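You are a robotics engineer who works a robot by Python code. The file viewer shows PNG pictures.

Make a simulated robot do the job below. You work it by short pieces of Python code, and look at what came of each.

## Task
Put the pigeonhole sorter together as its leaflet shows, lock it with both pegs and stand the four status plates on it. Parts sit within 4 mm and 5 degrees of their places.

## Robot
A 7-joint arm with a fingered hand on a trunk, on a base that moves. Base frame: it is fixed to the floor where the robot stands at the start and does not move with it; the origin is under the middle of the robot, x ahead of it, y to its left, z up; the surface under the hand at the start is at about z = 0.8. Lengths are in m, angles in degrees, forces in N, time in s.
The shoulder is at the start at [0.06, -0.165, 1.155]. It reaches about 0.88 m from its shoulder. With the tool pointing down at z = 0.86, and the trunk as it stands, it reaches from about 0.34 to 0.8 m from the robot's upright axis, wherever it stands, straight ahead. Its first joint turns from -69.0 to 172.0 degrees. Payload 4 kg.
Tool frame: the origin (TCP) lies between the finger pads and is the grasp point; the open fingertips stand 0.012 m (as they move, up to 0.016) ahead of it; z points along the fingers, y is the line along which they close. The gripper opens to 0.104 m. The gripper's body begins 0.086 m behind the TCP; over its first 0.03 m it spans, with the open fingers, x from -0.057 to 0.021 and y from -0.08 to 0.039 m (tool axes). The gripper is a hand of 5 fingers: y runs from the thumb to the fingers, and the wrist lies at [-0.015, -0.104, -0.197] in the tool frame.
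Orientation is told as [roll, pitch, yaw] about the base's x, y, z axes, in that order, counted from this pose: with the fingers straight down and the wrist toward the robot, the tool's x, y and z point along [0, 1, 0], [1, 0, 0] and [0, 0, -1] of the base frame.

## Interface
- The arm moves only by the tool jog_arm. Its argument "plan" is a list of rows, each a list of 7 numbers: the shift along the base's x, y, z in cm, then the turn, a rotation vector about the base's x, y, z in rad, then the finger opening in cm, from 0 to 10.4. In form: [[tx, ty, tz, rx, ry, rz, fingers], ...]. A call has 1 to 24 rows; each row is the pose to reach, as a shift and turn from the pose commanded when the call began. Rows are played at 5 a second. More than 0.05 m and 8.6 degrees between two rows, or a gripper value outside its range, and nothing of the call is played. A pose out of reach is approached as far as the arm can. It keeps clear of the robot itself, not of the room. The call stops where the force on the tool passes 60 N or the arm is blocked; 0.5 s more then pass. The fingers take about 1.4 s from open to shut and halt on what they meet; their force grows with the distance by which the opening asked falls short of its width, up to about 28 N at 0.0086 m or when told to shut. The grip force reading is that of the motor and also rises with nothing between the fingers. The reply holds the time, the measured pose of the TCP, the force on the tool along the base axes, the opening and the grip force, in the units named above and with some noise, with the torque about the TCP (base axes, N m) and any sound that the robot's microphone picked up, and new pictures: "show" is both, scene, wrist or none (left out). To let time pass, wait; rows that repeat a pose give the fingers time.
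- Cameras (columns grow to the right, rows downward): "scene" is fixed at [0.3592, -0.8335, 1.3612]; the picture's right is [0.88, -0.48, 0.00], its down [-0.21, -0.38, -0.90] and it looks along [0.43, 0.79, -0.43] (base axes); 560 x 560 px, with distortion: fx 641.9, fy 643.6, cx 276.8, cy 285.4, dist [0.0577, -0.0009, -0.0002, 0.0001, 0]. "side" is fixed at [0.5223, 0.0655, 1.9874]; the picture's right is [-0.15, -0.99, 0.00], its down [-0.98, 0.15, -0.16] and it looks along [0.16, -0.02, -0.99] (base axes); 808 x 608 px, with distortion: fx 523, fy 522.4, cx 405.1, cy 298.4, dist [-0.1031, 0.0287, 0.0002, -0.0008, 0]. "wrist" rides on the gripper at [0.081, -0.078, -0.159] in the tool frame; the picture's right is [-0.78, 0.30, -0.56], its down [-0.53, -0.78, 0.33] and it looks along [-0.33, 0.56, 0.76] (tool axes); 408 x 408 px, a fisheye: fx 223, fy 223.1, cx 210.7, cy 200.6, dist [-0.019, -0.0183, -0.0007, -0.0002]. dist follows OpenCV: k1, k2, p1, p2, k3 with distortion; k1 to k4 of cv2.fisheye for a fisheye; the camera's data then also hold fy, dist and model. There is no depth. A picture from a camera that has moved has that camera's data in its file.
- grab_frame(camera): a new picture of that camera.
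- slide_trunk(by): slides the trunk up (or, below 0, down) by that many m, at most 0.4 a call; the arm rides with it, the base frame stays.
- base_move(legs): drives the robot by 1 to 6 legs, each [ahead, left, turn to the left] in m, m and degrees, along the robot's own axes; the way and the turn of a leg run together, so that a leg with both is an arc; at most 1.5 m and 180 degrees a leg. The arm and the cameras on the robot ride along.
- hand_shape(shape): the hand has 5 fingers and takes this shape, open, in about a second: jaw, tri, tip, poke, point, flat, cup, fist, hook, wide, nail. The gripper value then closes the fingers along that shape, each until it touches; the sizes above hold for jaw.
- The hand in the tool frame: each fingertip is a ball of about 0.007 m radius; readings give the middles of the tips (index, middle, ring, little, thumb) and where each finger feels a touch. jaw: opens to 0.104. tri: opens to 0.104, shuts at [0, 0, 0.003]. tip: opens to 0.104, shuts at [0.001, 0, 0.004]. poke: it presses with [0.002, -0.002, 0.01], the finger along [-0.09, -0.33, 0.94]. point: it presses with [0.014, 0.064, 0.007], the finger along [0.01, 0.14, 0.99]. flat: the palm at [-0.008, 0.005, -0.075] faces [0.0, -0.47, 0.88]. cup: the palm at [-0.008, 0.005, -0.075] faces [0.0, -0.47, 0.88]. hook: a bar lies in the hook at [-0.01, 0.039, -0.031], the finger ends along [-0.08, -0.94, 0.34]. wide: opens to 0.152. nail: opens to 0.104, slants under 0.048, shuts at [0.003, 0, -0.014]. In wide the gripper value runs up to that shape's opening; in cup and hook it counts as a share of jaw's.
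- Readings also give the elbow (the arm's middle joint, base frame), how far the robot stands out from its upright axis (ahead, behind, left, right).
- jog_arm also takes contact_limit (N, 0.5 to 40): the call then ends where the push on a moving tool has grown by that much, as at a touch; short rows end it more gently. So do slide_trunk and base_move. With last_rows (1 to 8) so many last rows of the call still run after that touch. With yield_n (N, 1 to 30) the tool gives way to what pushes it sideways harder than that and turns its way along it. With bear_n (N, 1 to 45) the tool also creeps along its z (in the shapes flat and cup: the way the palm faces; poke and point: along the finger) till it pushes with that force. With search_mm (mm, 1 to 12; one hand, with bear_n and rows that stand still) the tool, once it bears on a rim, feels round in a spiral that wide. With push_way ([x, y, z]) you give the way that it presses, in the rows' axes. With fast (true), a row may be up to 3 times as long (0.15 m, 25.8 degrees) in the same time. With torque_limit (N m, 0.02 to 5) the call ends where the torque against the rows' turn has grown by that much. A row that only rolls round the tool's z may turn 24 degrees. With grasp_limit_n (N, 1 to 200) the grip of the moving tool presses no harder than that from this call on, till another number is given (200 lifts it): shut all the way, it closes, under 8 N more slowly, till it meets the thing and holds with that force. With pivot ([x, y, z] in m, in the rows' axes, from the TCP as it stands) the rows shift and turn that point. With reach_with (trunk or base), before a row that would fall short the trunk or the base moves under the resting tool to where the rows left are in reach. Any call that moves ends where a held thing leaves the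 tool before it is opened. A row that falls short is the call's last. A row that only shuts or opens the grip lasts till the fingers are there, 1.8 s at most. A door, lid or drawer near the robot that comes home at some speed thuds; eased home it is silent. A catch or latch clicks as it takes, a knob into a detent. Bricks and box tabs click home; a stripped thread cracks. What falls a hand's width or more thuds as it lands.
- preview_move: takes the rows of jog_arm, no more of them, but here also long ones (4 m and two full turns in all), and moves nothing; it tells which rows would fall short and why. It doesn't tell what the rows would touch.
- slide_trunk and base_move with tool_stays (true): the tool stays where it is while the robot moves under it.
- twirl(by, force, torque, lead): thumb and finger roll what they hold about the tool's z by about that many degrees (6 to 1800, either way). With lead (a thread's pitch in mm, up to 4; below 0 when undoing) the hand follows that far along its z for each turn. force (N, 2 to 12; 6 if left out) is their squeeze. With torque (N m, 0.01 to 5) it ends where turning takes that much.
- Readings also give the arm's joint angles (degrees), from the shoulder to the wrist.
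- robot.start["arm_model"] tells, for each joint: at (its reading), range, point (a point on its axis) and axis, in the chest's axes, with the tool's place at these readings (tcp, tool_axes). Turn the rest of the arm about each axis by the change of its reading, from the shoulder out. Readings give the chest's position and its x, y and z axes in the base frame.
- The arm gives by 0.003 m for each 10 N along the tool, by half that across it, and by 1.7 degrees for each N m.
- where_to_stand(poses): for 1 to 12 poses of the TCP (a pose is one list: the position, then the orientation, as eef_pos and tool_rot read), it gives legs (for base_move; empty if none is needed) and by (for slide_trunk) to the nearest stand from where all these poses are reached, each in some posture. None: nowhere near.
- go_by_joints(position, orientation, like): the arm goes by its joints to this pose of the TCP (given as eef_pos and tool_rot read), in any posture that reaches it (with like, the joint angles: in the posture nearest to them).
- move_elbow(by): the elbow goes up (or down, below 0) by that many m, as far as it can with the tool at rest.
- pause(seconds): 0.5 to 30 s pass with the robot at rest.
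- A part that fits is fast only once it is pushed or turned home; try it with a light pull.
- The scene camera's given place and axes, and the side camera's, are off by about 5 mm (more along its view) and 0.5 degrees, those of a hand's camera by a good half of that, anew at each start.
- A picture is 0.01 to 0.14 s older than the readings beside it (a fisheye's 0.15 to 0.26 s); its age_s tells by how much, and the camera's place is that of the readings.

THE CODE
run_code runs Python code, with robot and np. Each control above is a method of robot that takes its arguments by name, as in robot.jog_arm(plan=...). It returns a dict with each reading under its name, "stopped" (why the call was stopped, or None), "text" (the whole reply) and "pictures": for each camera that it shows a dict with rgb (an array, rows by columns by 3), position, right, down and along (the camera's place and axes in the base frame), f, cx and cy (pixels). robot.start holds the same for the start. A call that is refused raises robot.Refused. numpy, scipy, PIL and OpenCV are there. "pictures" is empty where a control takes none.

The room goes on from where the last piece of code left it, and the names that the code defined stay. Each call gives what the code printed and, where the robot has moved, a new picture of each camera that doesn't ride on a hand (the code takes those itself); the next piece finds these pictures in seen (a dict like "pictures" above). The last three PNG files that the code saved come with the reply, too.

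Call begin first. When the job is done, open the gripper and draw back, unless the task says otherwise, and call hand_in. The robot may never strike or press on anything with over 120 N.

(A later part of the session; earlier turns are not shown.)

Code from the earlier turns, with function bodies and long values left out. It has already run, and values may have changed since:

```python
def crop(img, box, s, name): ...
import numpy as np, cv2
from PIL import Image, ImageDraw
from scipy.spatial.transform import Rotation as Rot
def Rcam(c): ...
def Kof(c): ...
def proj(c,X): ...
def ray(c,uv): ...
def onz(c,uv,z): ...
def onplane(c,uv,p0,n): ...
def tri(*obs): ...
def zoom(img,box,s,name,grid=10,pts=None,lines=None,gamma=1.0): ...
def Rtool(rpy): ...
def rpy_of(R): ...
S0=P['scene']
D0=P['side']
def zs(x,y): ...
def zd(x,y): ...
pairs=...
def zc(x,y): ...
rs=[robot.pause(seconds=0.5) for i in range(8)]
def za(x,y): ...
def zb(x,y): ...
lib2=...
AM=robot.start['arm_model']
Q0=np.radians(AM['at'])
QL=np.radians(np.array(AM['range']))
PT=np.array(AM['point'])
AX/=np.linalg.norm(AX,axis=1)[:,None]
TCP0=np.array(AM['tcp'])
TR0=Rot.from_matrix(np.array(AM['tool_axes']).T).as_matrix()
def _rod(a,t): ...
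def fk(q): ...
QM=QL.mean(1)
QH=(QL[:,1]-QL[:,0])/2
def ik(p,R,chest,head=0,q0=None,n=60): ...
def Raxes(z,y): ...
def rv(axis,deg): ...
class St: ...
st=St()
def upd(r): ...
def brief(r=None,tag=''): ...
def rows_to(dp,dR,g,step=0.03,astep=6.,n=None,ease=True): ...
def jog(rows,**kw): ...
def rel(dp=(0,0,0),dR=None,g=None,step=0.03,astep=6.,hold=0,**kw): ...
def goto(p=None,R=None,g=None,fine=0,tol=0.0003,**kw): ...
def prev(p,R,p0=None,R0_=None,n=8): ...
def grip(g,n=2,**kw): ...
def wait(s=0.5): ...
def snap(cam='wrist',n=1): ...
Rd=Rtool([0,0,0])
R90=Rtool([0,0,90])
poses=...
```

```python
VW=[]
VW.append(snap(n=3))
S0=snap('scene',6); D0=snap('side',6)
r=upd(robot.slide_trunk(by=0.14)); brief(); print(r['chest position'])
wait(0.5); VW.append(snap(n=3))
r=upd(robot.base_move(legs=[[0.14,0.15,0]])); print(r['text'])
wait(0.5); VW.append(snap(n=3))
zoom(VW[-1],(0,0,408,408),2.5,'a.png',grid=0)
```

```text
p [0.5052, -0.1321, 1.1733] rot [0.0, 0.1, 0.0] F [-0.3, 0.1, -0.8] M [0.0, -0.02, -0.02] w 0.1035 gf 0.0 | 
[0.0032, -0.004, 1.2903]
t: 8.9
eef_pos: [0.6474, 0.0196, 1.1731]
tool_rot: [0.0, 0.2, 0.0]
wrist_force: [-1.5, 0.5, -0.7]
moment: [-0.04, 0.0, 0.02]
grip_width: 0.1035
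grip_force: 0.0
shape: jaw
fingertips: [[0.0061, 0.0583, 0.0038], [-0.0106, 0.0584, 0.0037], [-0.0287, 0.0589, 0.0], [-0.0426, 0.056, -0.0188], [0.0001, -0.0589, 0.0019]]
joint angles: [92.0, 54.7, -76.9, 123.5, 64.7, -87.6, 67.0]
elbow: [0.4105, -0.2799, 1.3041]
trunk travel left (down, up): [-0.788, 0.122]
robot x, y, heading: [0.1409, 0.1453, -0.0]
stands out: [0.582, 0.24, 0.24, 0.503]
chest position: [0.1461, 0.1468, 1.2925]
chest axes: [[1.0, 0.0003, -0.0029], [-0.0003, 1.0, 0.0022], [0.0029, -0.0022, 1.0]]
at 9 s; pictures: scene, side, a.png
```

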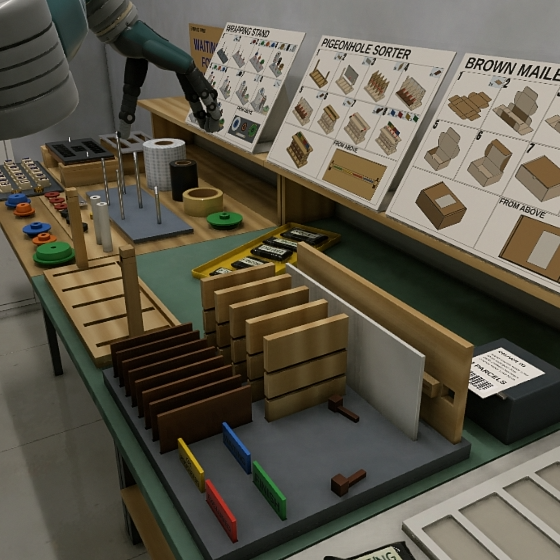

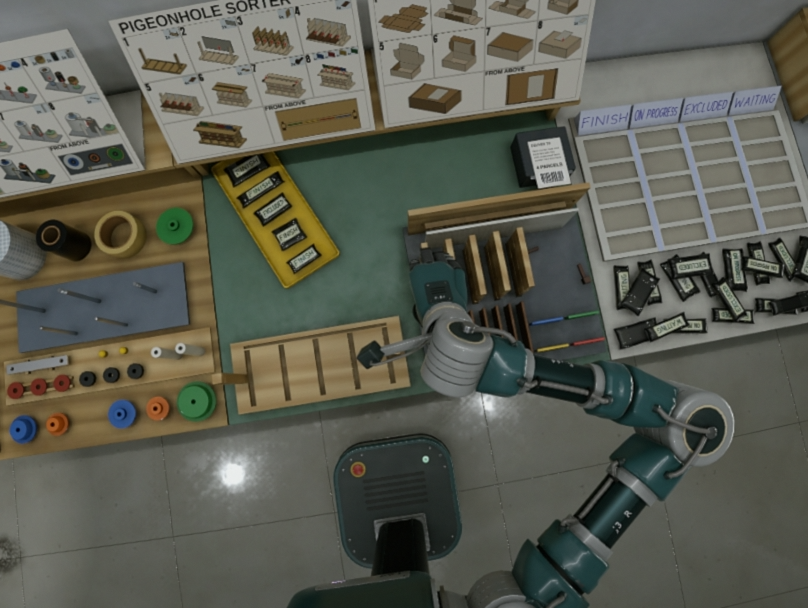

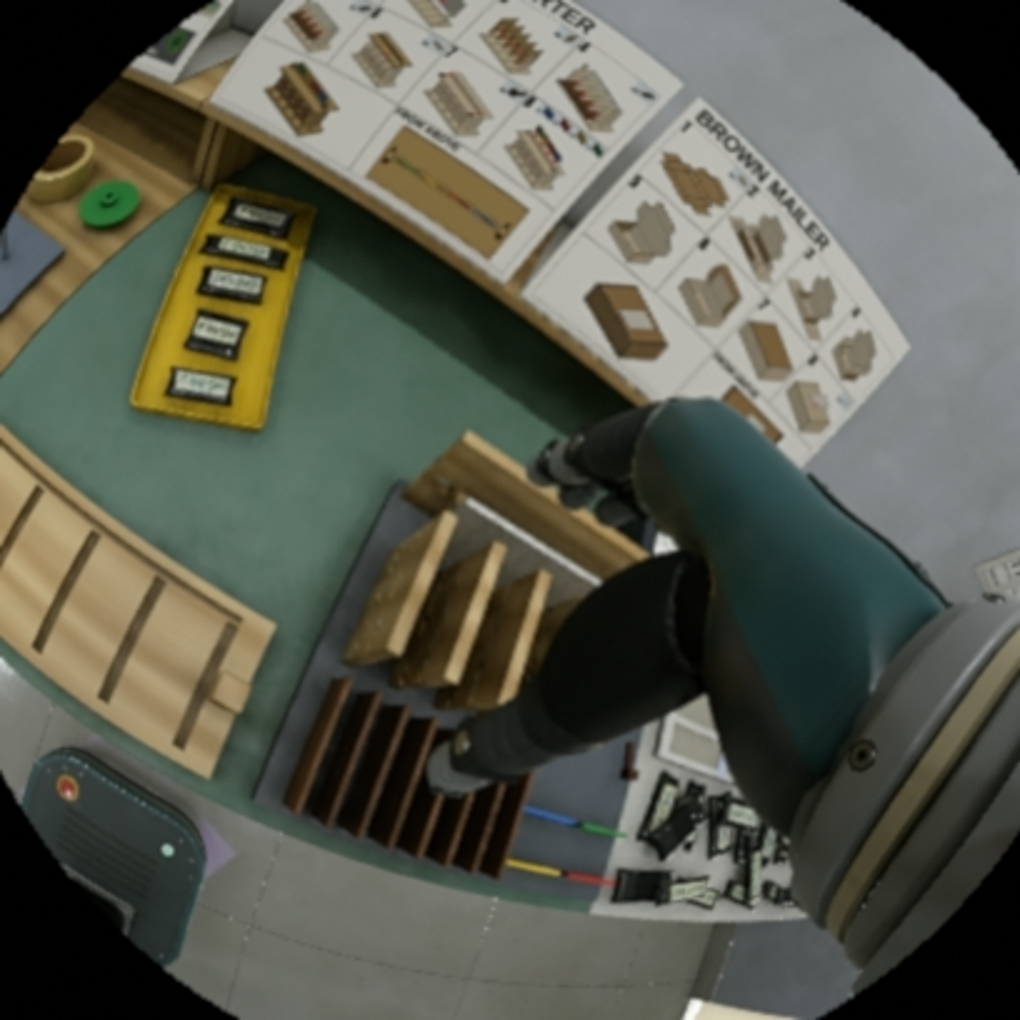

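```python
def unfish(c,target,up,fov,size=(1100,800)):
    a=np.array(target,float)-c['position']; a/=np.linalg.norm(a); r_=np.cross(a,up); r_/=np.linalg.norm(r_); d=np.cross(a,r_)
    f=size[0]/2/np.tan(np.radians(fov/2))
    u,v=np.meshgrid(np.arange(size[0])-size[0]/2,np.arange(size[1])-size[1]/2)
    X=c['position']+a+(u.reshape(-1,1)*r_+v.reshape(-1,1)*d)/f
    uv=proj(c,X).astype(np.float32).reshape(size[1],size[0],2)
    return cv2.remap(c['rgb'],uv[...,0],uv[...,1],cv2.INTER_CUBIC)
def ortho(c,o,ex,ey,w,h,res):
    # o = top-left, ex to the right, ey down
    u,v=np.meshgrid(np.arange(int(w/res))*res,np.arange(int(h/res))*res)
    X=np.array(o)+u.reshape(-1,1)*np.array(ex)+v.reshape(-1,1)*np.array(ey)
    uv=proj(c,X).astype(np.float32).reshape(u.shape+(2,))
    return cv2.remap(c['rgb'],uv[...,0],uv[...,1],cv2.INTER_CUBIC)
tp=(0.97,0.15,1.12); tR=Rtool([0,-25,0])
print(prev(tp,tR))
q,e,m,pts=ik(tp,tR,st.r['chest position']); print(np.degrees(q),e,m)
```

```text
every row is in reach
fingertips at the last pose, as now bent (base frame): [[1.022, 0.156, 1.142], [1.024, 0.139, 1.142], [1.022, 0.122, 1.145], [1.012, 0.106, 1.162], [0.916, 0.149, 1.094]]
[ 78.185   10.0141 -71.7974  52.8018  24.2478 -51.0405  55.4173] 1.5195419567259907e-16 33.01405821119678
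at 9 s; pictures: scene, side
```

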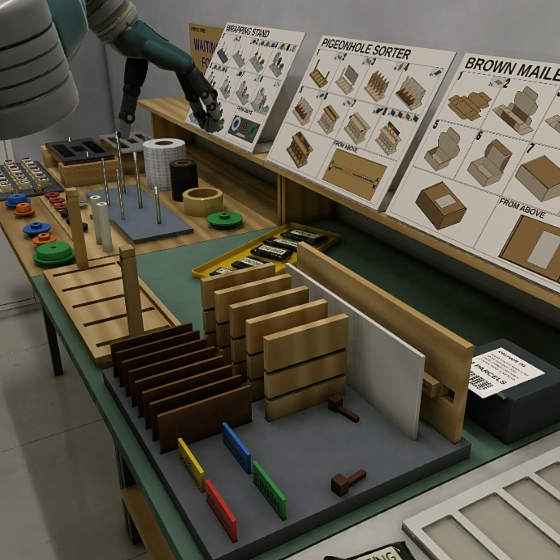

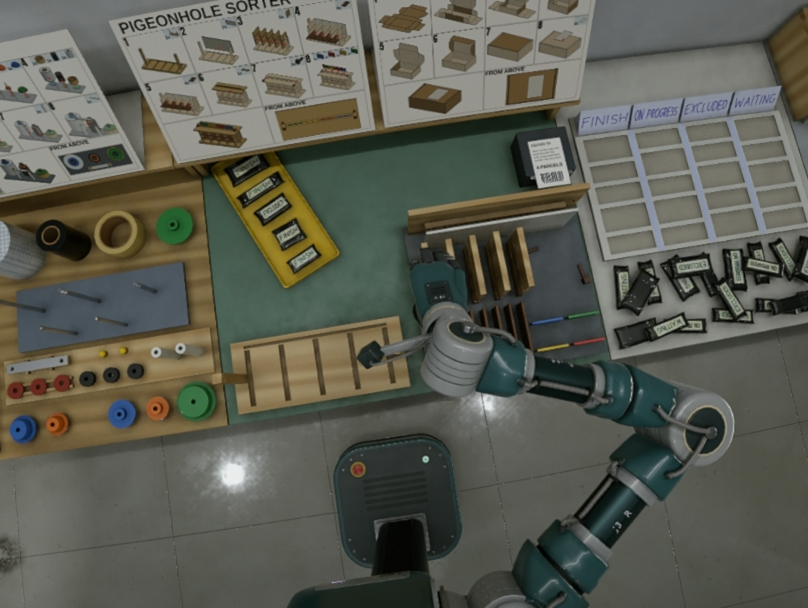

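```python
goto((0.98,0.10,1.10),Rtool([0,-12,0]),g=2.0); wait(0.5); brief()
c=snap(n=5); VW.append(c)
o=np.array([1.1818,0.4705,1.2439]); ex=np.array([1.0445,0.0512,0.9848])-np.array([1.0385,0.4715,0.9803]); ey=np.array([1.0385,0.4715,0.9803])-o
ex/=np.linalg.norm(ex); ey/=np.linalg.norm(ey)
Image.fromarray(ortho(c,o-0.01*ex-0.01*ey,ex,ey,0.44,0.32,0.00033)).save('a.png')
goto((0.98,0.26,1.10),Rtool([0,-12,0])); wait(0.5); brief()
c=snap(n=5); VW.append(c)
Image.fromarray(ortho(c,o-0.01*ex-0.01*ey,ex,ey,0.44,0.32,0.00033)).save('b.png')
```

```text
p [0.9811, 0.1017, 1.0987] rot [0.1, -11.9, -0.1] F [0.2, -0.4, 0.4] M [-0.01, -0.02, 0.0] w 0.02 gf 0.2 | mean force: [-0.22, 0.21, 0.16]
 p [0.9824, 0.1897, 1.0992] rot [0.1, -12.0, -0.1] F [0.3, 0.7, -0.1] M [-0.05, 0.02, 0.0] w 0.02 gf 0.0 | mean force: [0.02, -0.21, -0.34]
at 15 s; pictures: scene, side, a.png, b.png
```

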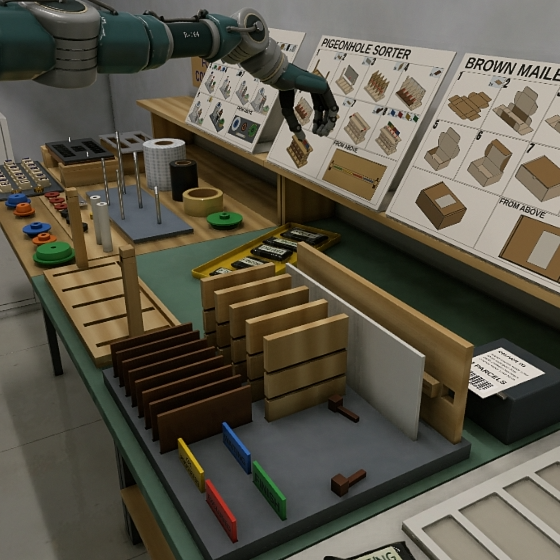

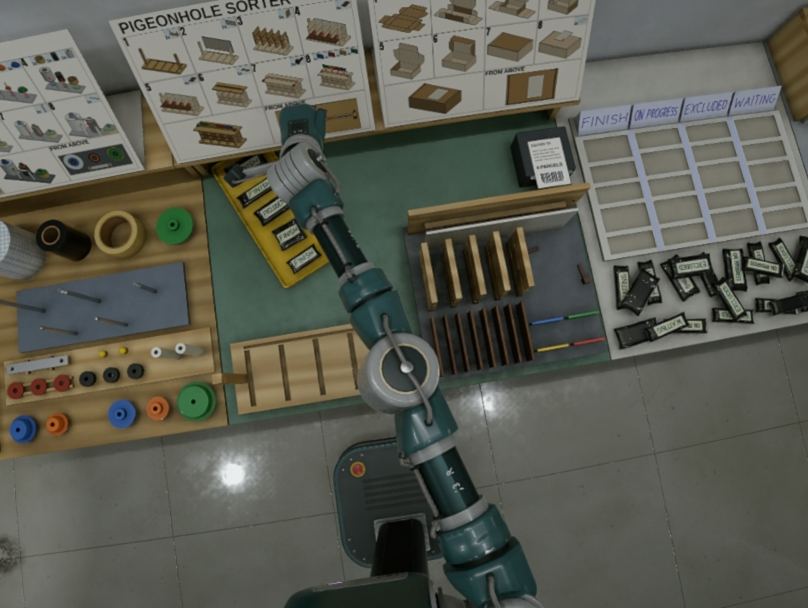

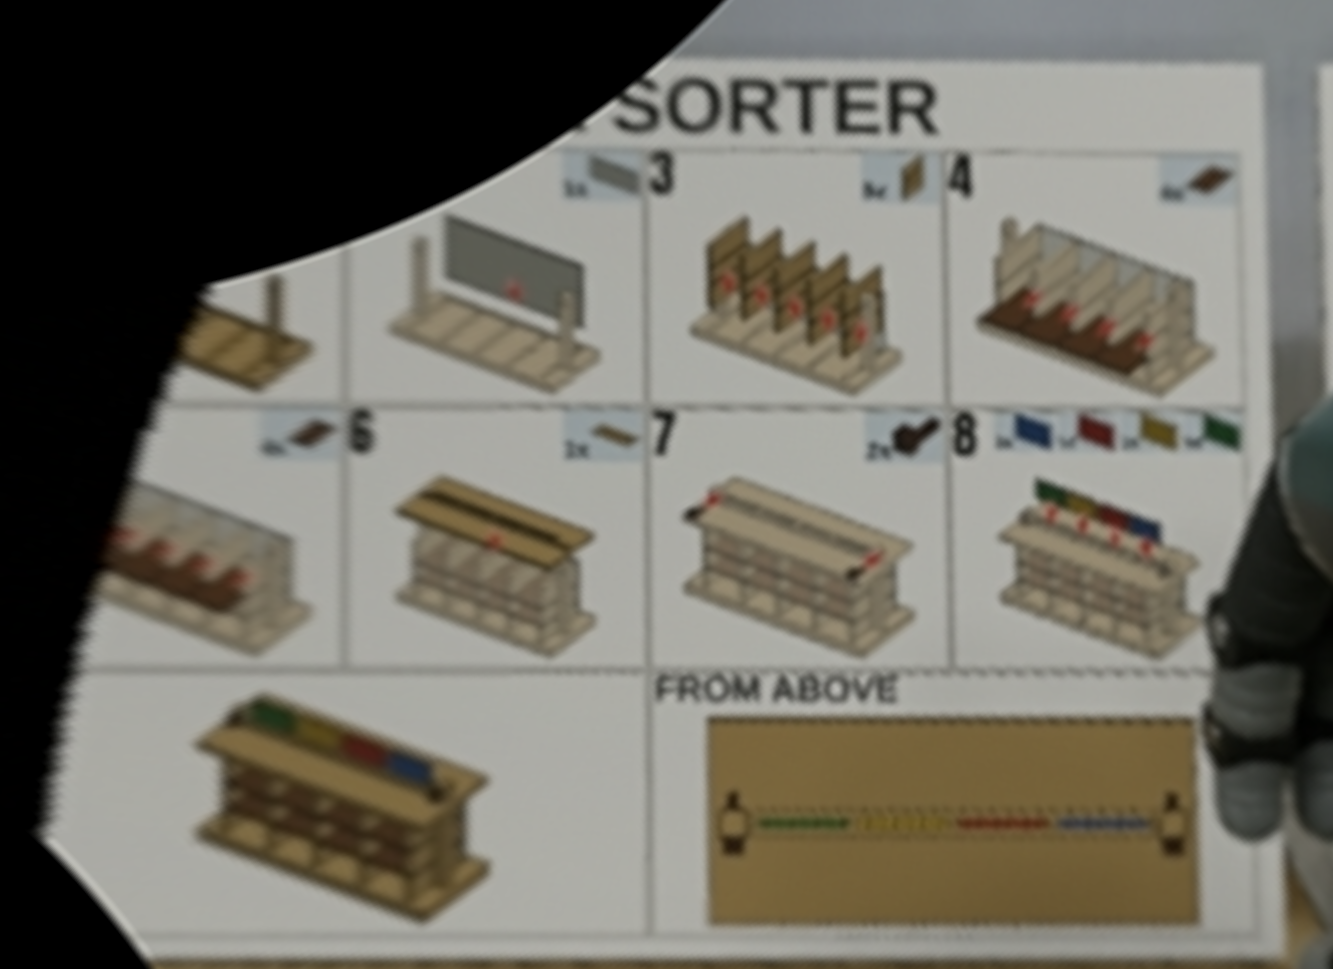

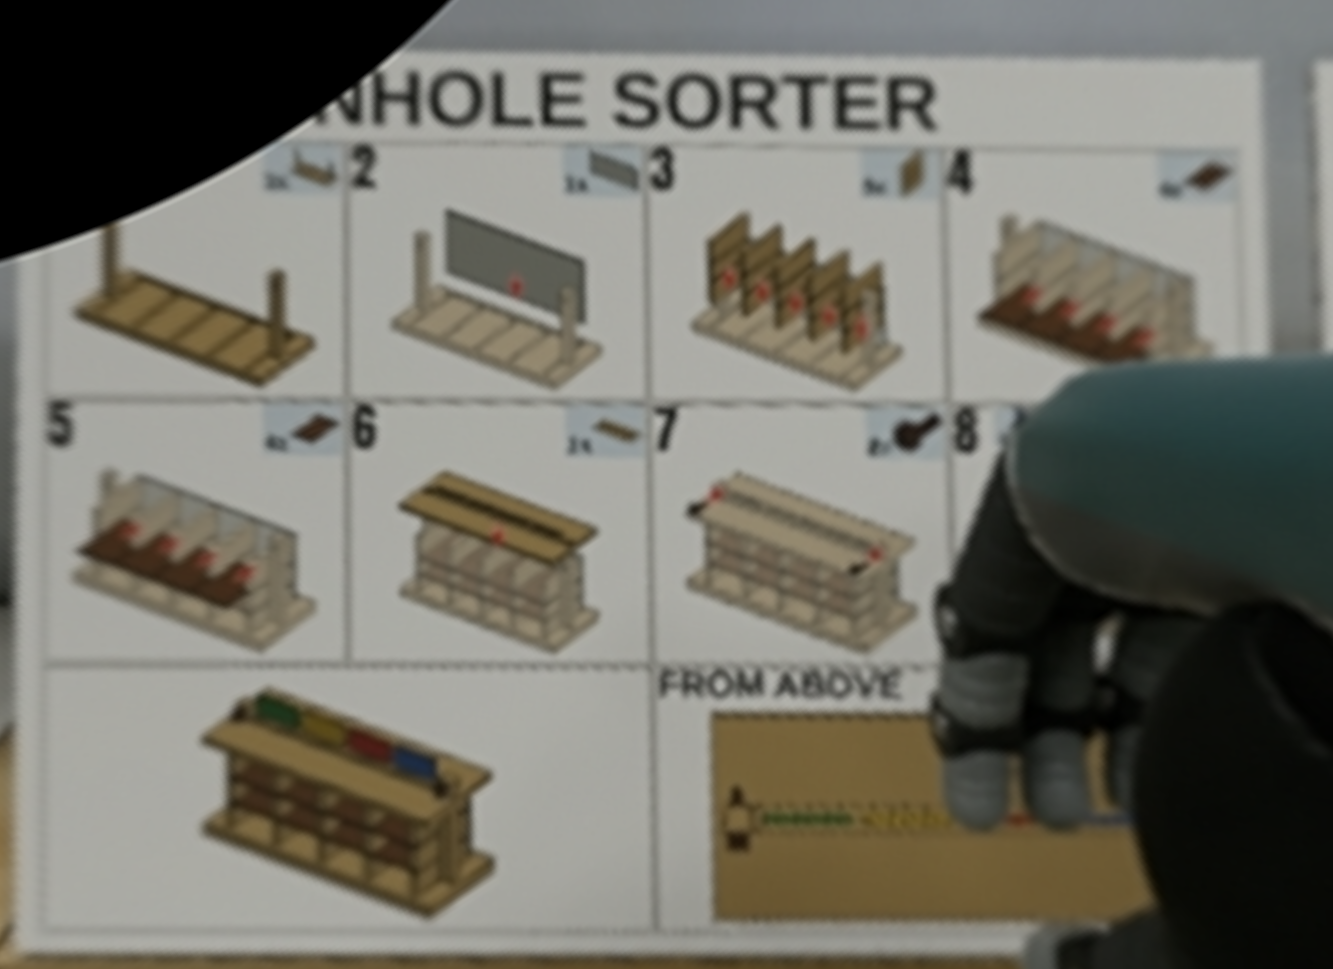

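```python
print(st.log[-2]['text'])
r=rel((-0.15,0,0.04)); brief()
goto((0.66,0.17,1.08),Rd,g=2.0); wait(0.5); brief()
c=snap(n=4); VW.append(c); zoom(c,(0,0,408,408),2.5,'a.png',grid=0)
goto((0.66,0.30,1.08),Rd,g=2.0); wait(0.5); brief()
c=snap(n=4); VW.append(c); zoom(c,(0,0,408,408),2.5,'b.png',grid=0)
print(st.r['joint angles'],st.r['chest position'])
```

```text
t: 14.1
eef_pos: [0.9825, 0.1893, 1.0993]
tool_rot: [0.1, -12.0, -0.1]
wrist_force: [0.0, 0.5, -1.0]
moment: [-0.02, 0.01, 0.01]
grip_width: 0.02
grip_force: 0.0
shape: jaw
fingertips: [[0.0065, 0.0168, 0.0043], [-0.0108, 0.0179, 0.0036], [-0.0273, 0.0182, 0.0004], [-0.0433, 0.02, -0.0118], [-0.0001, -0.0177, 0.0027]]
joint angles: [86.0, -12.3, -75.0, 9.5, 50.4, -44.0, 31.6]
elbow: [0.5262, 0.0757, 1.2863]
out of reach, approached as far as the arm can: row 4 (row 4: the arm is stretched; short by 0.015 m and 0.0 degrees)
joints allow a turn about the tool's z of: [0.0, -10.0]
trunk travel left (down, up): [-0.797, 0.113]
robot x, y, heading: [0.1411, 0.1456, -0.0]
stands out: [0.89, 0.24, 0.24, 0.24]
chest position: [0.146, 0.1491, 1.3025]
chest axes: [[1.0, -0.0003, -0.0039], [0.0003, 1.0, 0.0009], [0.0039, -0.0009, 1.0]]
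 p [0.8285, 0.1895, 1.1416] rot [0.1, -11.9, -0.1] F [-0.1, 0.0, -0.8] M [-0.01, -0.03, 0.02] w 0.02 gf 0.0 | joints allow a turn about the tool's z of: [90.0, -120.0]
 p [0.6584, 0.1692, 1.0802] rot [-0.4, -0.1, 0.2] F [1.1, 0.3, -0.3] M [0.0, 0.01, 0.02] w 0.02 gf 0.1 | mean force: [0.25, -0.01, -0.19]
 p [0.6608, 0.3008, 1.0789] rot [0.1, -0.2, 0.1] F [0.5, 0.5, 0.3] M [0.01, 0.0, 0.03] w 0.02 gf 0.1 | mean force: [-0.12, 0.23, 0.0]
[81.5, 6.6, -85.1, 98.5, 44.7, -94.5, 87.7] [0.145, 0.1495, 1.2984]
at 22 s; pictures: scene, side, a.png, b.png
```

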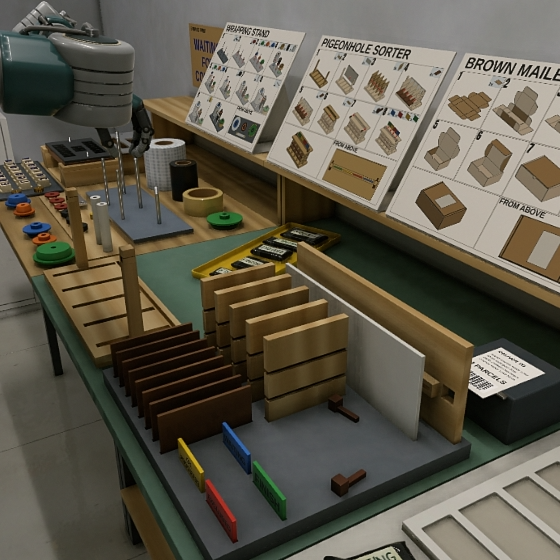

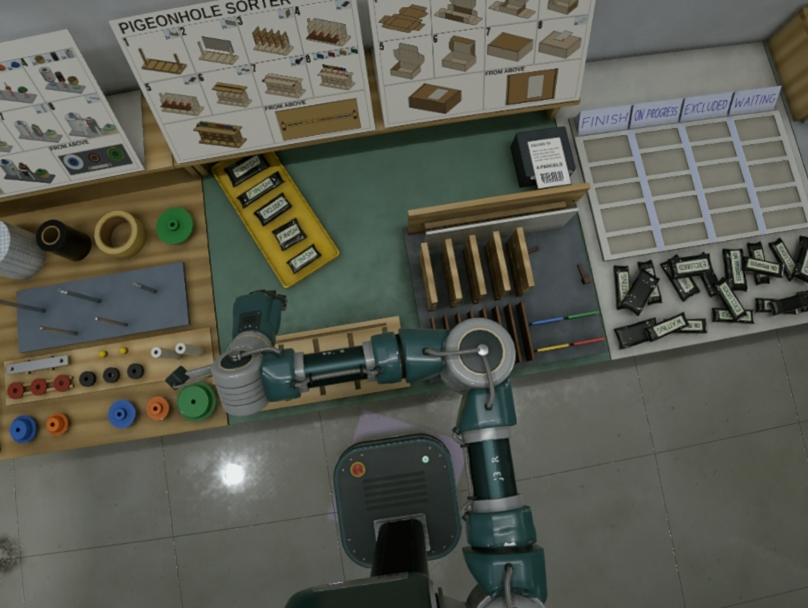

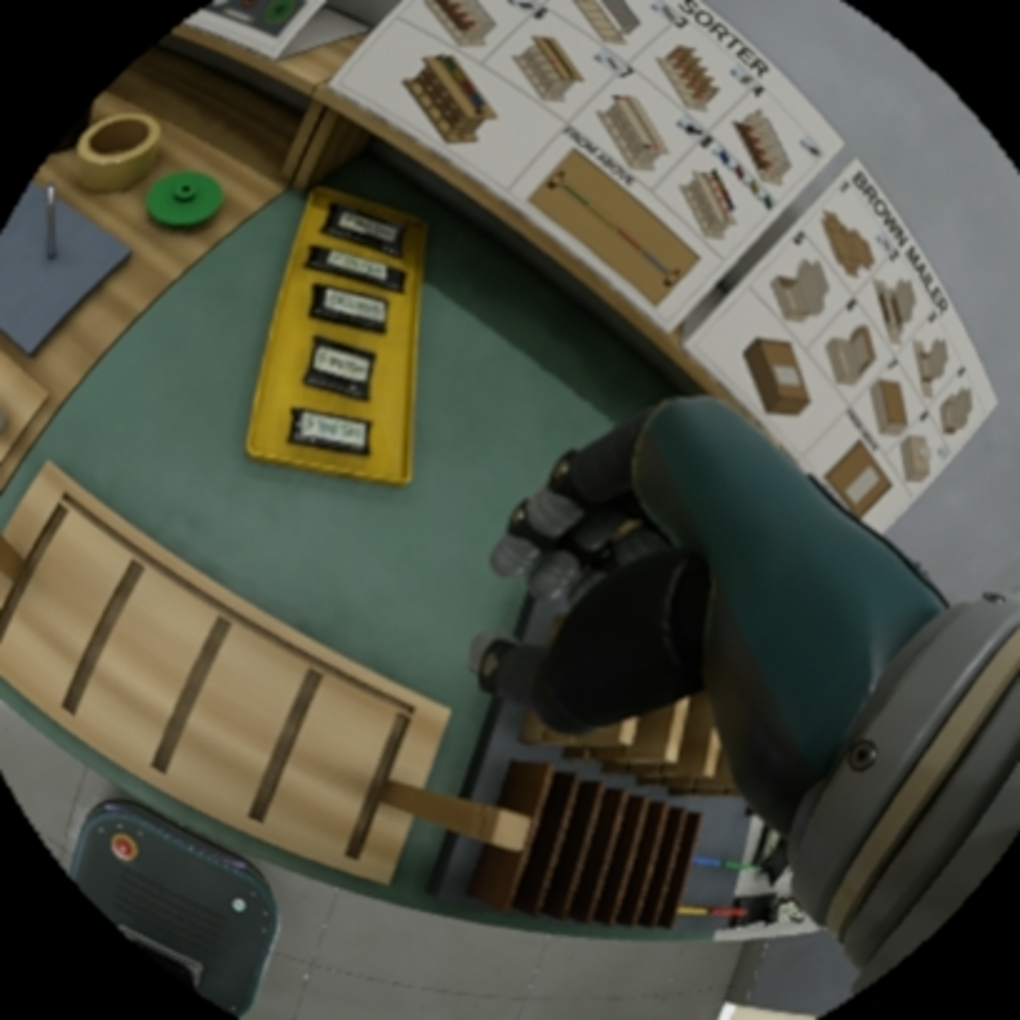

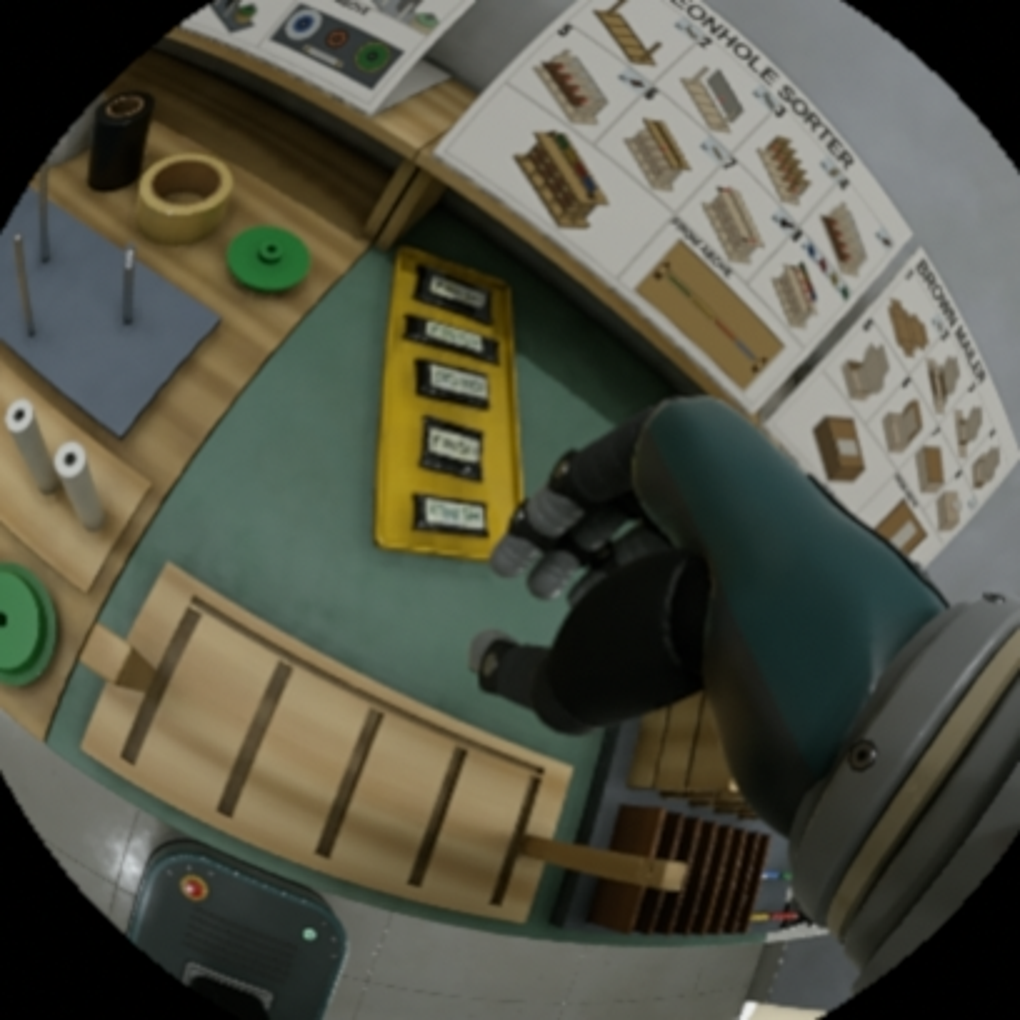

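```python
def short(r): return 'out of reach' in r['text']
def goto(p=None,R=None,g=None,fine=0,tol=0.0003,**kw):
    p=st.p.copy() if p is None else np.array(p,float); R=st.R.copy() if R is None else R
    r=rel(p-st.p,R@st.R.T,g,**kw)
    if r['stopped'] or short(r):
        brief(r,'!!')
        if 'contact_limit' not in kw: raise RuntimeError('move did not complete')
        return r
    for i in range(fine):
        ep=np.linalg.norm(p-st.p); ea=np.degrees(Rot.from_matrix(R@st.R.T).magnitude())
        if ep<tol and ea<0.15: break
        if ep>0.01 or ea>3: print('far off',ep,ea); break
        r=rel(p-st.p,R@st.R.T,g,hold=1)
    return r
def view(p,rpy,n=3,**kw):
    goto(p,Rtool(rpy) if np.shape(rpy)==(3,) else rpy,**kw); wait(0.6); c=snap(n=n); VW.append(c); print(len(VW)-1,st.p,st.r['tool_rot'],st.r['joint angles'],st.r['elbow']); return c
def sheet(cs,name,cols=3,s=1.0):
    ims=[(c['rgb'] if isinstance(c,dict) else np.array(c)) for c in cs]
    h=max(i.shape[0] for i in ims); w=max(i.shape[1] for i in ims); rows=(len(ims)+cols-1)//cols
    M=np.zeros((rows*h,cols*w,3),np.uint8)
    for k,i in enumerate(ims): M[k//cols*h:k//cols*h+i.shape[0],k%cols*w:k%cols*w+i.shape[1]]=i
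    im=Image.fromarray(M); im.resize((int(im.width*s),int(im.height*s)),Image.BICUBIC).save(name)
n0=len(VW)
view((0.57,0.22,1.04),(0,0,0))
view((0.58,0.25,1.04),(0,0,45))
view((0.62,0.33,1.05),(0,0,90))
view((0.62,0.18,1.05),(0,0,90))
view((0.64,0.25,1.06),(0,15,110))
view((0.60,0.20,1.05),(0,-25,60))
view((0.58,0.15,1.05),(0,-30,0))
view((0.60,0.08,1.06),(0,-10,-35))
view((0.62,0.15,1.06),(-25,-10,0))
sheet(VW[n0:],'a.png')
```

```text
7 [0.5686 0.2228 1.0398] [0.2, 0.3, -0.3] [75.4, 18.9, -89.0, 123.4, 39.9, -101.9, 98.8] [0.5187, -0.1059, 1.2209]
8 [0.5813 0.2468 1.0406] [0.2, -0.1, 45.0] [79.6, 28.1, -91.2, 119.9, 49.8, -65.0, 53.8] [0.5055, -0.1538, 1.2476]
9 [0.6197 0.3302 1.0488] [0.1, -0.3, 90.2] [81.3, 14.2, -88.2, 90.0, 92.3, -53.7, -18.1] [0.5344, -0.0755, 1.2521]
10 [0.6213 0.1807 1.0515] [-0.2, 0.0, 90.1] [80.5, 37.0, -86.3, 102.7, 99.3, -56.6, -29.9] [0.4802, -0.204, 1.254]
11 [0.637  0.2502 1.06  ] [0.1, 15.1, 110.0] [86.8, 15.1, -89.6, 84.7, 101.4, -72.9, -42.6] [0.5353, -0.0837, 1.2823]
12 [0.602  0.1994 1.0493] [0.1, -24.9, 59.8] [59.6, 49.1, -77.9, 124.0, 45.9, -31.9, 24.5] [0.4058, -0.2596, 1.1863]
13 [0.5823 0.1513 1.0495] [0.1, -29.9, 0.0] [31.9, 27.6, -68.9, 137.7, -23.9, -99.3, 65.5] [0.3693, -0.1561, 1.0413]
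14 [0.5978 0.079  1.0612] [-0.2, -9.9, -34.9] [16.8, -6.4, -30.9, 128.4, -44.5, -115.8, 35.9] [0.3157, 0.0329, 0.9847]
15 [0.6208 0.1503 1.0594] [-25.1, -10.2, 0.0] [27.7, -1.9, -47.3, 117.9, -34.6, -115.2, 19.3] [0.3712, 0.0112, 1.008]
at 46 s; pictures: scene, side, a.png
```

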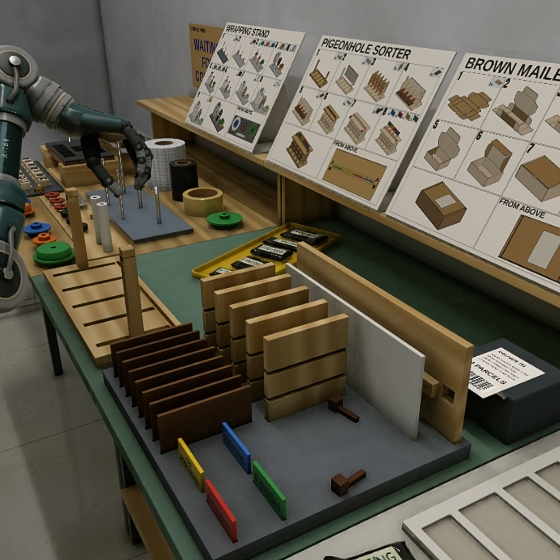

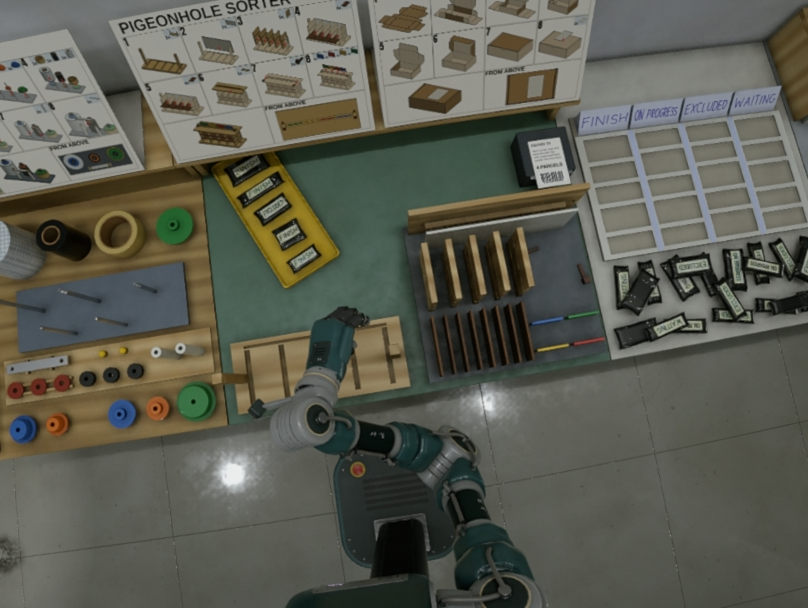

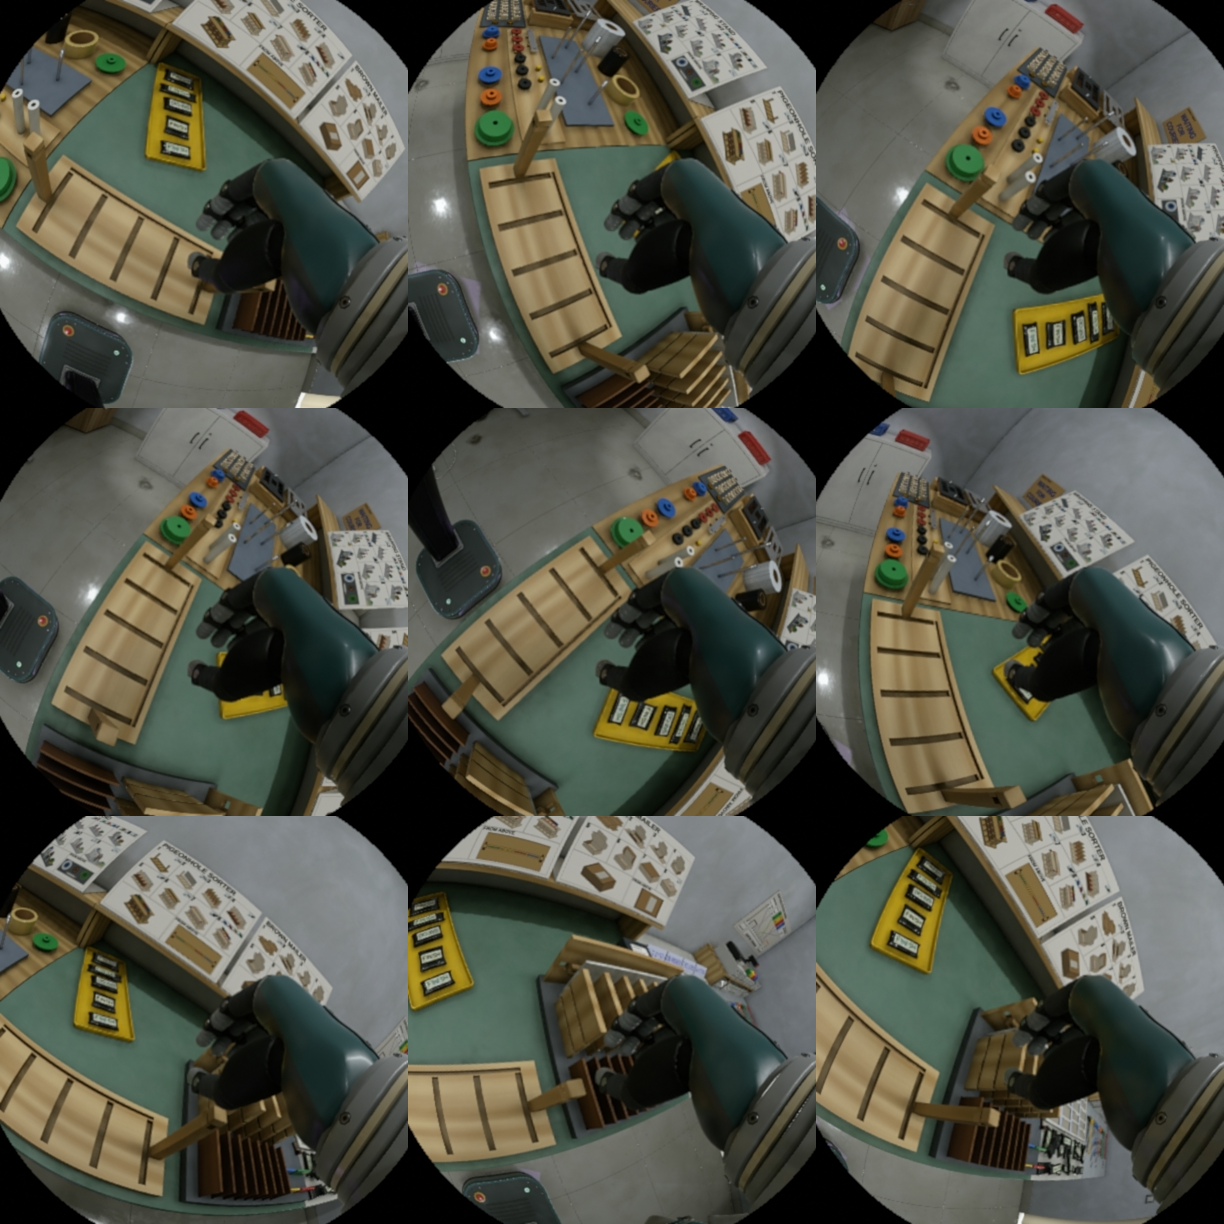

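```python
goto((0.68,0.10,1.10),Rtool((0,0,30))); print(st.r['elbow'])
upd(robot.move_elbow(by=0.2)); brief(); print(st.r['elbow'])
n0=len(VW)
view((0.70,-0.08,1.04),(0,0,0))
view((0.72,-0.12,1.04),(0,0,45))
view((0.74,-0.12,1.04),(0,0,90))
view((0.76,-0.24,1.04),(0,0,70))
view((0.80,-0.33,1.04),(0,0,20))
view((0.66,-0.36,1.0),(0,0,20))
view((0.62,-0.22,1.0),(0,0,80))
view((0.60,-0.22,1.0),(0,-30,20))
view((0.82,-0.2,1.05),(0,0,0))
sheet(VW[n0:],'a.png')
```

```text
[0.4212, -0.0809, 1.0516]
 p [0.679, 0.1005, 1.0999] rot [0.3, -0.1, 30.1] F [1.0, 0.0, -0.7] M [0.0, 0.01, 0.02] w 0.02 gf 0.0 | 
[0.4455, -0.2465, 1.2471]
16 [ 0.699  -0.0796  1.039 ] [-0.4, 0.1, -0.1] [67.8, 63.4, -74.4, 112.0, 49.9, -66.1, 53.7] [0.3612, -0.3096, 1.2444]
17 [ 0.7218 -0.1218  1.0401] [0.1, 0.0, 45.1] [67.4, 64.6, -70.0, 90.2, 95.8, -55.1, -26.2] [0.3544, -0.3123, 1.2484]
18 [ 0.7394 -0.121   1.0419] [0.1, -0.3, 90.1] [72.2, 48.3, -67.7, 60.6, 112.1, -85.5, -81.1] [0.4349, -0.258, 1.2365]
19 [ 0.7607 -0.2381  1.0386] [0.1, 0.2, 69.7] [72.8, 51.1, -65.7, 44.6, 111.0, -82.8, -80.9] [0.4218, -0.2679, 1.244]
20 [ 0.7979 -0.3306  1.039 ] [-0.2, 0.1, 20.1] [72.7, 57.8, -68.9, 48.0, 100.6, -57.5, -38.3] [0.3922, -0.2926, 1.2535]
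21 [ 0.6601 -0.3601  1.0009] [0.1, 0.1, 20.1] [55.9, 82.3, -68.8, 76.3, 110.9, -45.0, -38.1] [0.2594, -0.3503, 1.2781]
22 [ 0.6195 -0.2213  1.0011] [-0.4, 0.0, 79.7] [60.4, 75.0, -70.0, 82.6, 120.7, -71.9, -82.2] [0.2978, -0.3379, 1.2561]
23 [ 0.6011 -0.2185  0.9996] [0.3, -30.0, 20.3] [117.1, 104.9, -144.8, 111.7, 164.9, -6.1, -95.5] [0.1442, -0.3447, 1.2533]
!! p [0.6404, -0.2163, 1.0085] rot [0.8, -25.2, 16.5] F [1.2, 0.6, 0.7] M [0.04, 0.0, -0.03] w 0.02 gf 0.2 | out of reach, approached as far as the arm can: row 2 (row 2: joint 5 at its end (1 is at the shoulder); short by 0.017 m and 3.0 degrees) ; joints allow a turn about the tool's z of: [0.0, -180.0]
Traceback (most recent call last):
  File "code11", line 13, in <module>
    view((0.82,-0.2,1.05),(0,0,0))
    ~~~~^^^^^^^^^^^^^^^^^^^^^^^^^^
  File "code10", line 17, in view
    goto(p,Rtool(rpy) if np.shape(rpy)==(3,) else rpy,**kw); wait(0.6); c=snap(n=n); VW.append(c); print(len(VW)-1,st.p,st.r['tool_rot'],st.r['joint angles'],st.r['elbow']); return c
    ~~~~^^^^^^^^^^^^^^^^^^^^^^^^^^^^^^^^^^^^^^^^^^^^^^^^^^^
  File "code10", line 8, in goto
    if 'contact_limit' not in kw: raise RuntimeError('move did not complete')
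                                  ^^^^^^^^^^^^^^^^^^^^^^^^^^^^^^^^^^^^^^^^^^^
RuntimeError: move did not complete
at 74 s; pictures: scene, side
```

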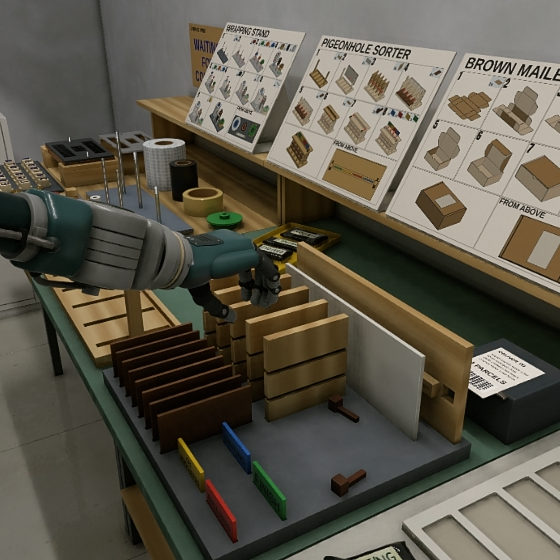

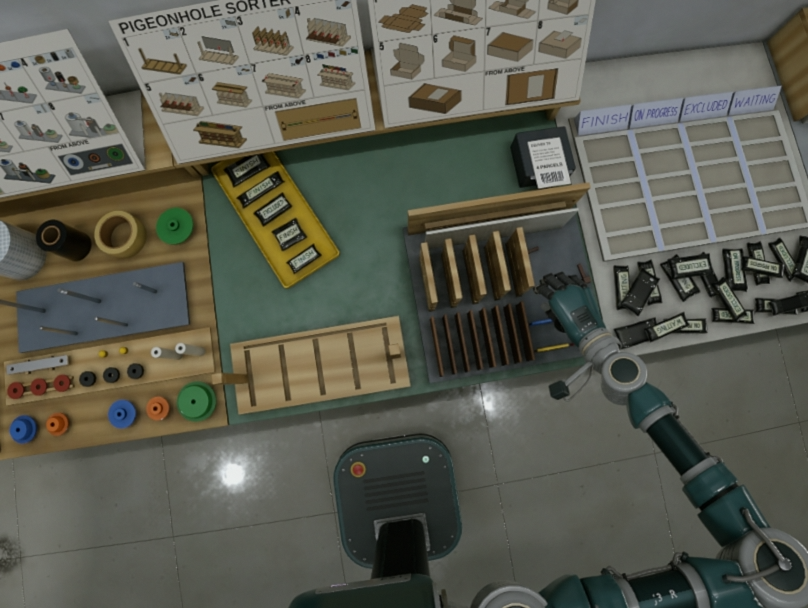

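```python
print(st.r['joint angles'])
print(prev((0.62,-0.22,1.10),Rtool((0,5,45))))
```

```text
[74.0, 93.0, -103.7, 110.2, 165.2, 2.3, -83.7]
every row is in reach
fingertips at the last pose, as now bent (base frame): [[0.628, -0.204, 1.095], [0.64, -0.216, 1.095], [0.653, -0.226, 1.099], [0.666, -0.235, 1.111], [0.608, -0.233, 1.099]]
at 74 s; pictures: scene, side
```

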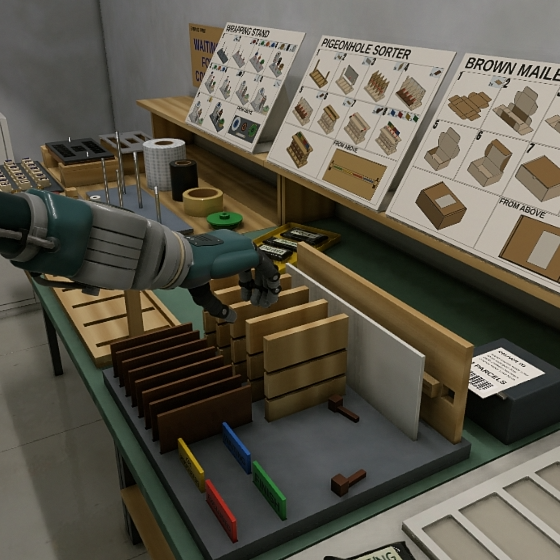

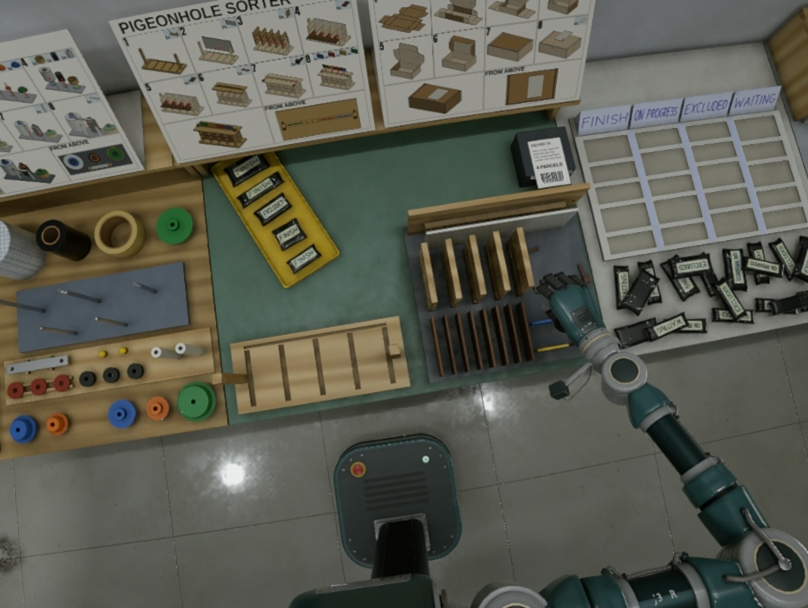

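```python
goto((0.62,-0.22,1.10),Rtool((0,5,45))); print(st.r['joint angles'])
view((0.82,-0.2,1.05),(0,0,0))
sheet(VW[n0:],'a.png')
# hand shape seen from scene camera: tool x toward the camera
goto((0.62,-0.36,1.10),Rtool((0,0,-28+28)))
print(st.r['joint angles'])
ims=[]
for g in (3.0,1.2,0.0):
    grip(g); wait(0.5); c=snap('scene',2); print(st.r['fingertips'],st.r['grip_width'])
    # ortho view in tool y-z plane
    ims.append(ortho(c,st.p+np.array([-0.12,0,0.15]),(1,0,0),(0,0,-1),0.2,0.18,0.0004))
sheet(ims,'b.png')
```

```text
[33.5, 77.9, -23.4, 99.6, 97.6, -74.4, -31.3]
24 [ 0.8195 -0.1972  1.0523] [0.2, 0.1, -0.1] [53.7, 47.1, -35.7, 75.2, 51.4, -70.2, 12.2] [0.4023, -0.2567, 1.1703]
[17.4, 102.2, -29.8, 95.4, 101.2, -40.0, -1.0]
[[0.0056, 0.0221, 0.0039], [-0.0109, 0.0224, 0.0041], [-0.028, 0.0225, -0.0006], [-0.0426, 0.0251, -0.0125], [0.001, -0.0218, 0.0032]] 0.0293
[[0.0065, 0.013, 0.0041], [-0.0111, 0.0136, 0.0034], [-0.0272, 0.0124, 0.001], [-0.0433, 0.0166, -0.0124], [0.0003, -0.0143, 0.0042]] 0.014
[[0.0065, 0.0033, 0.0041], [-0.0119, 0.0016, 0.0031], [-0.0277, 0.0034, 0.0012], [-0.0425, 0.0062, -0.0119], [-0.0008, 0.0011, -0.0007]] 0.0001
at 89 s; pictures: scene, side, a.png, b.png
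```

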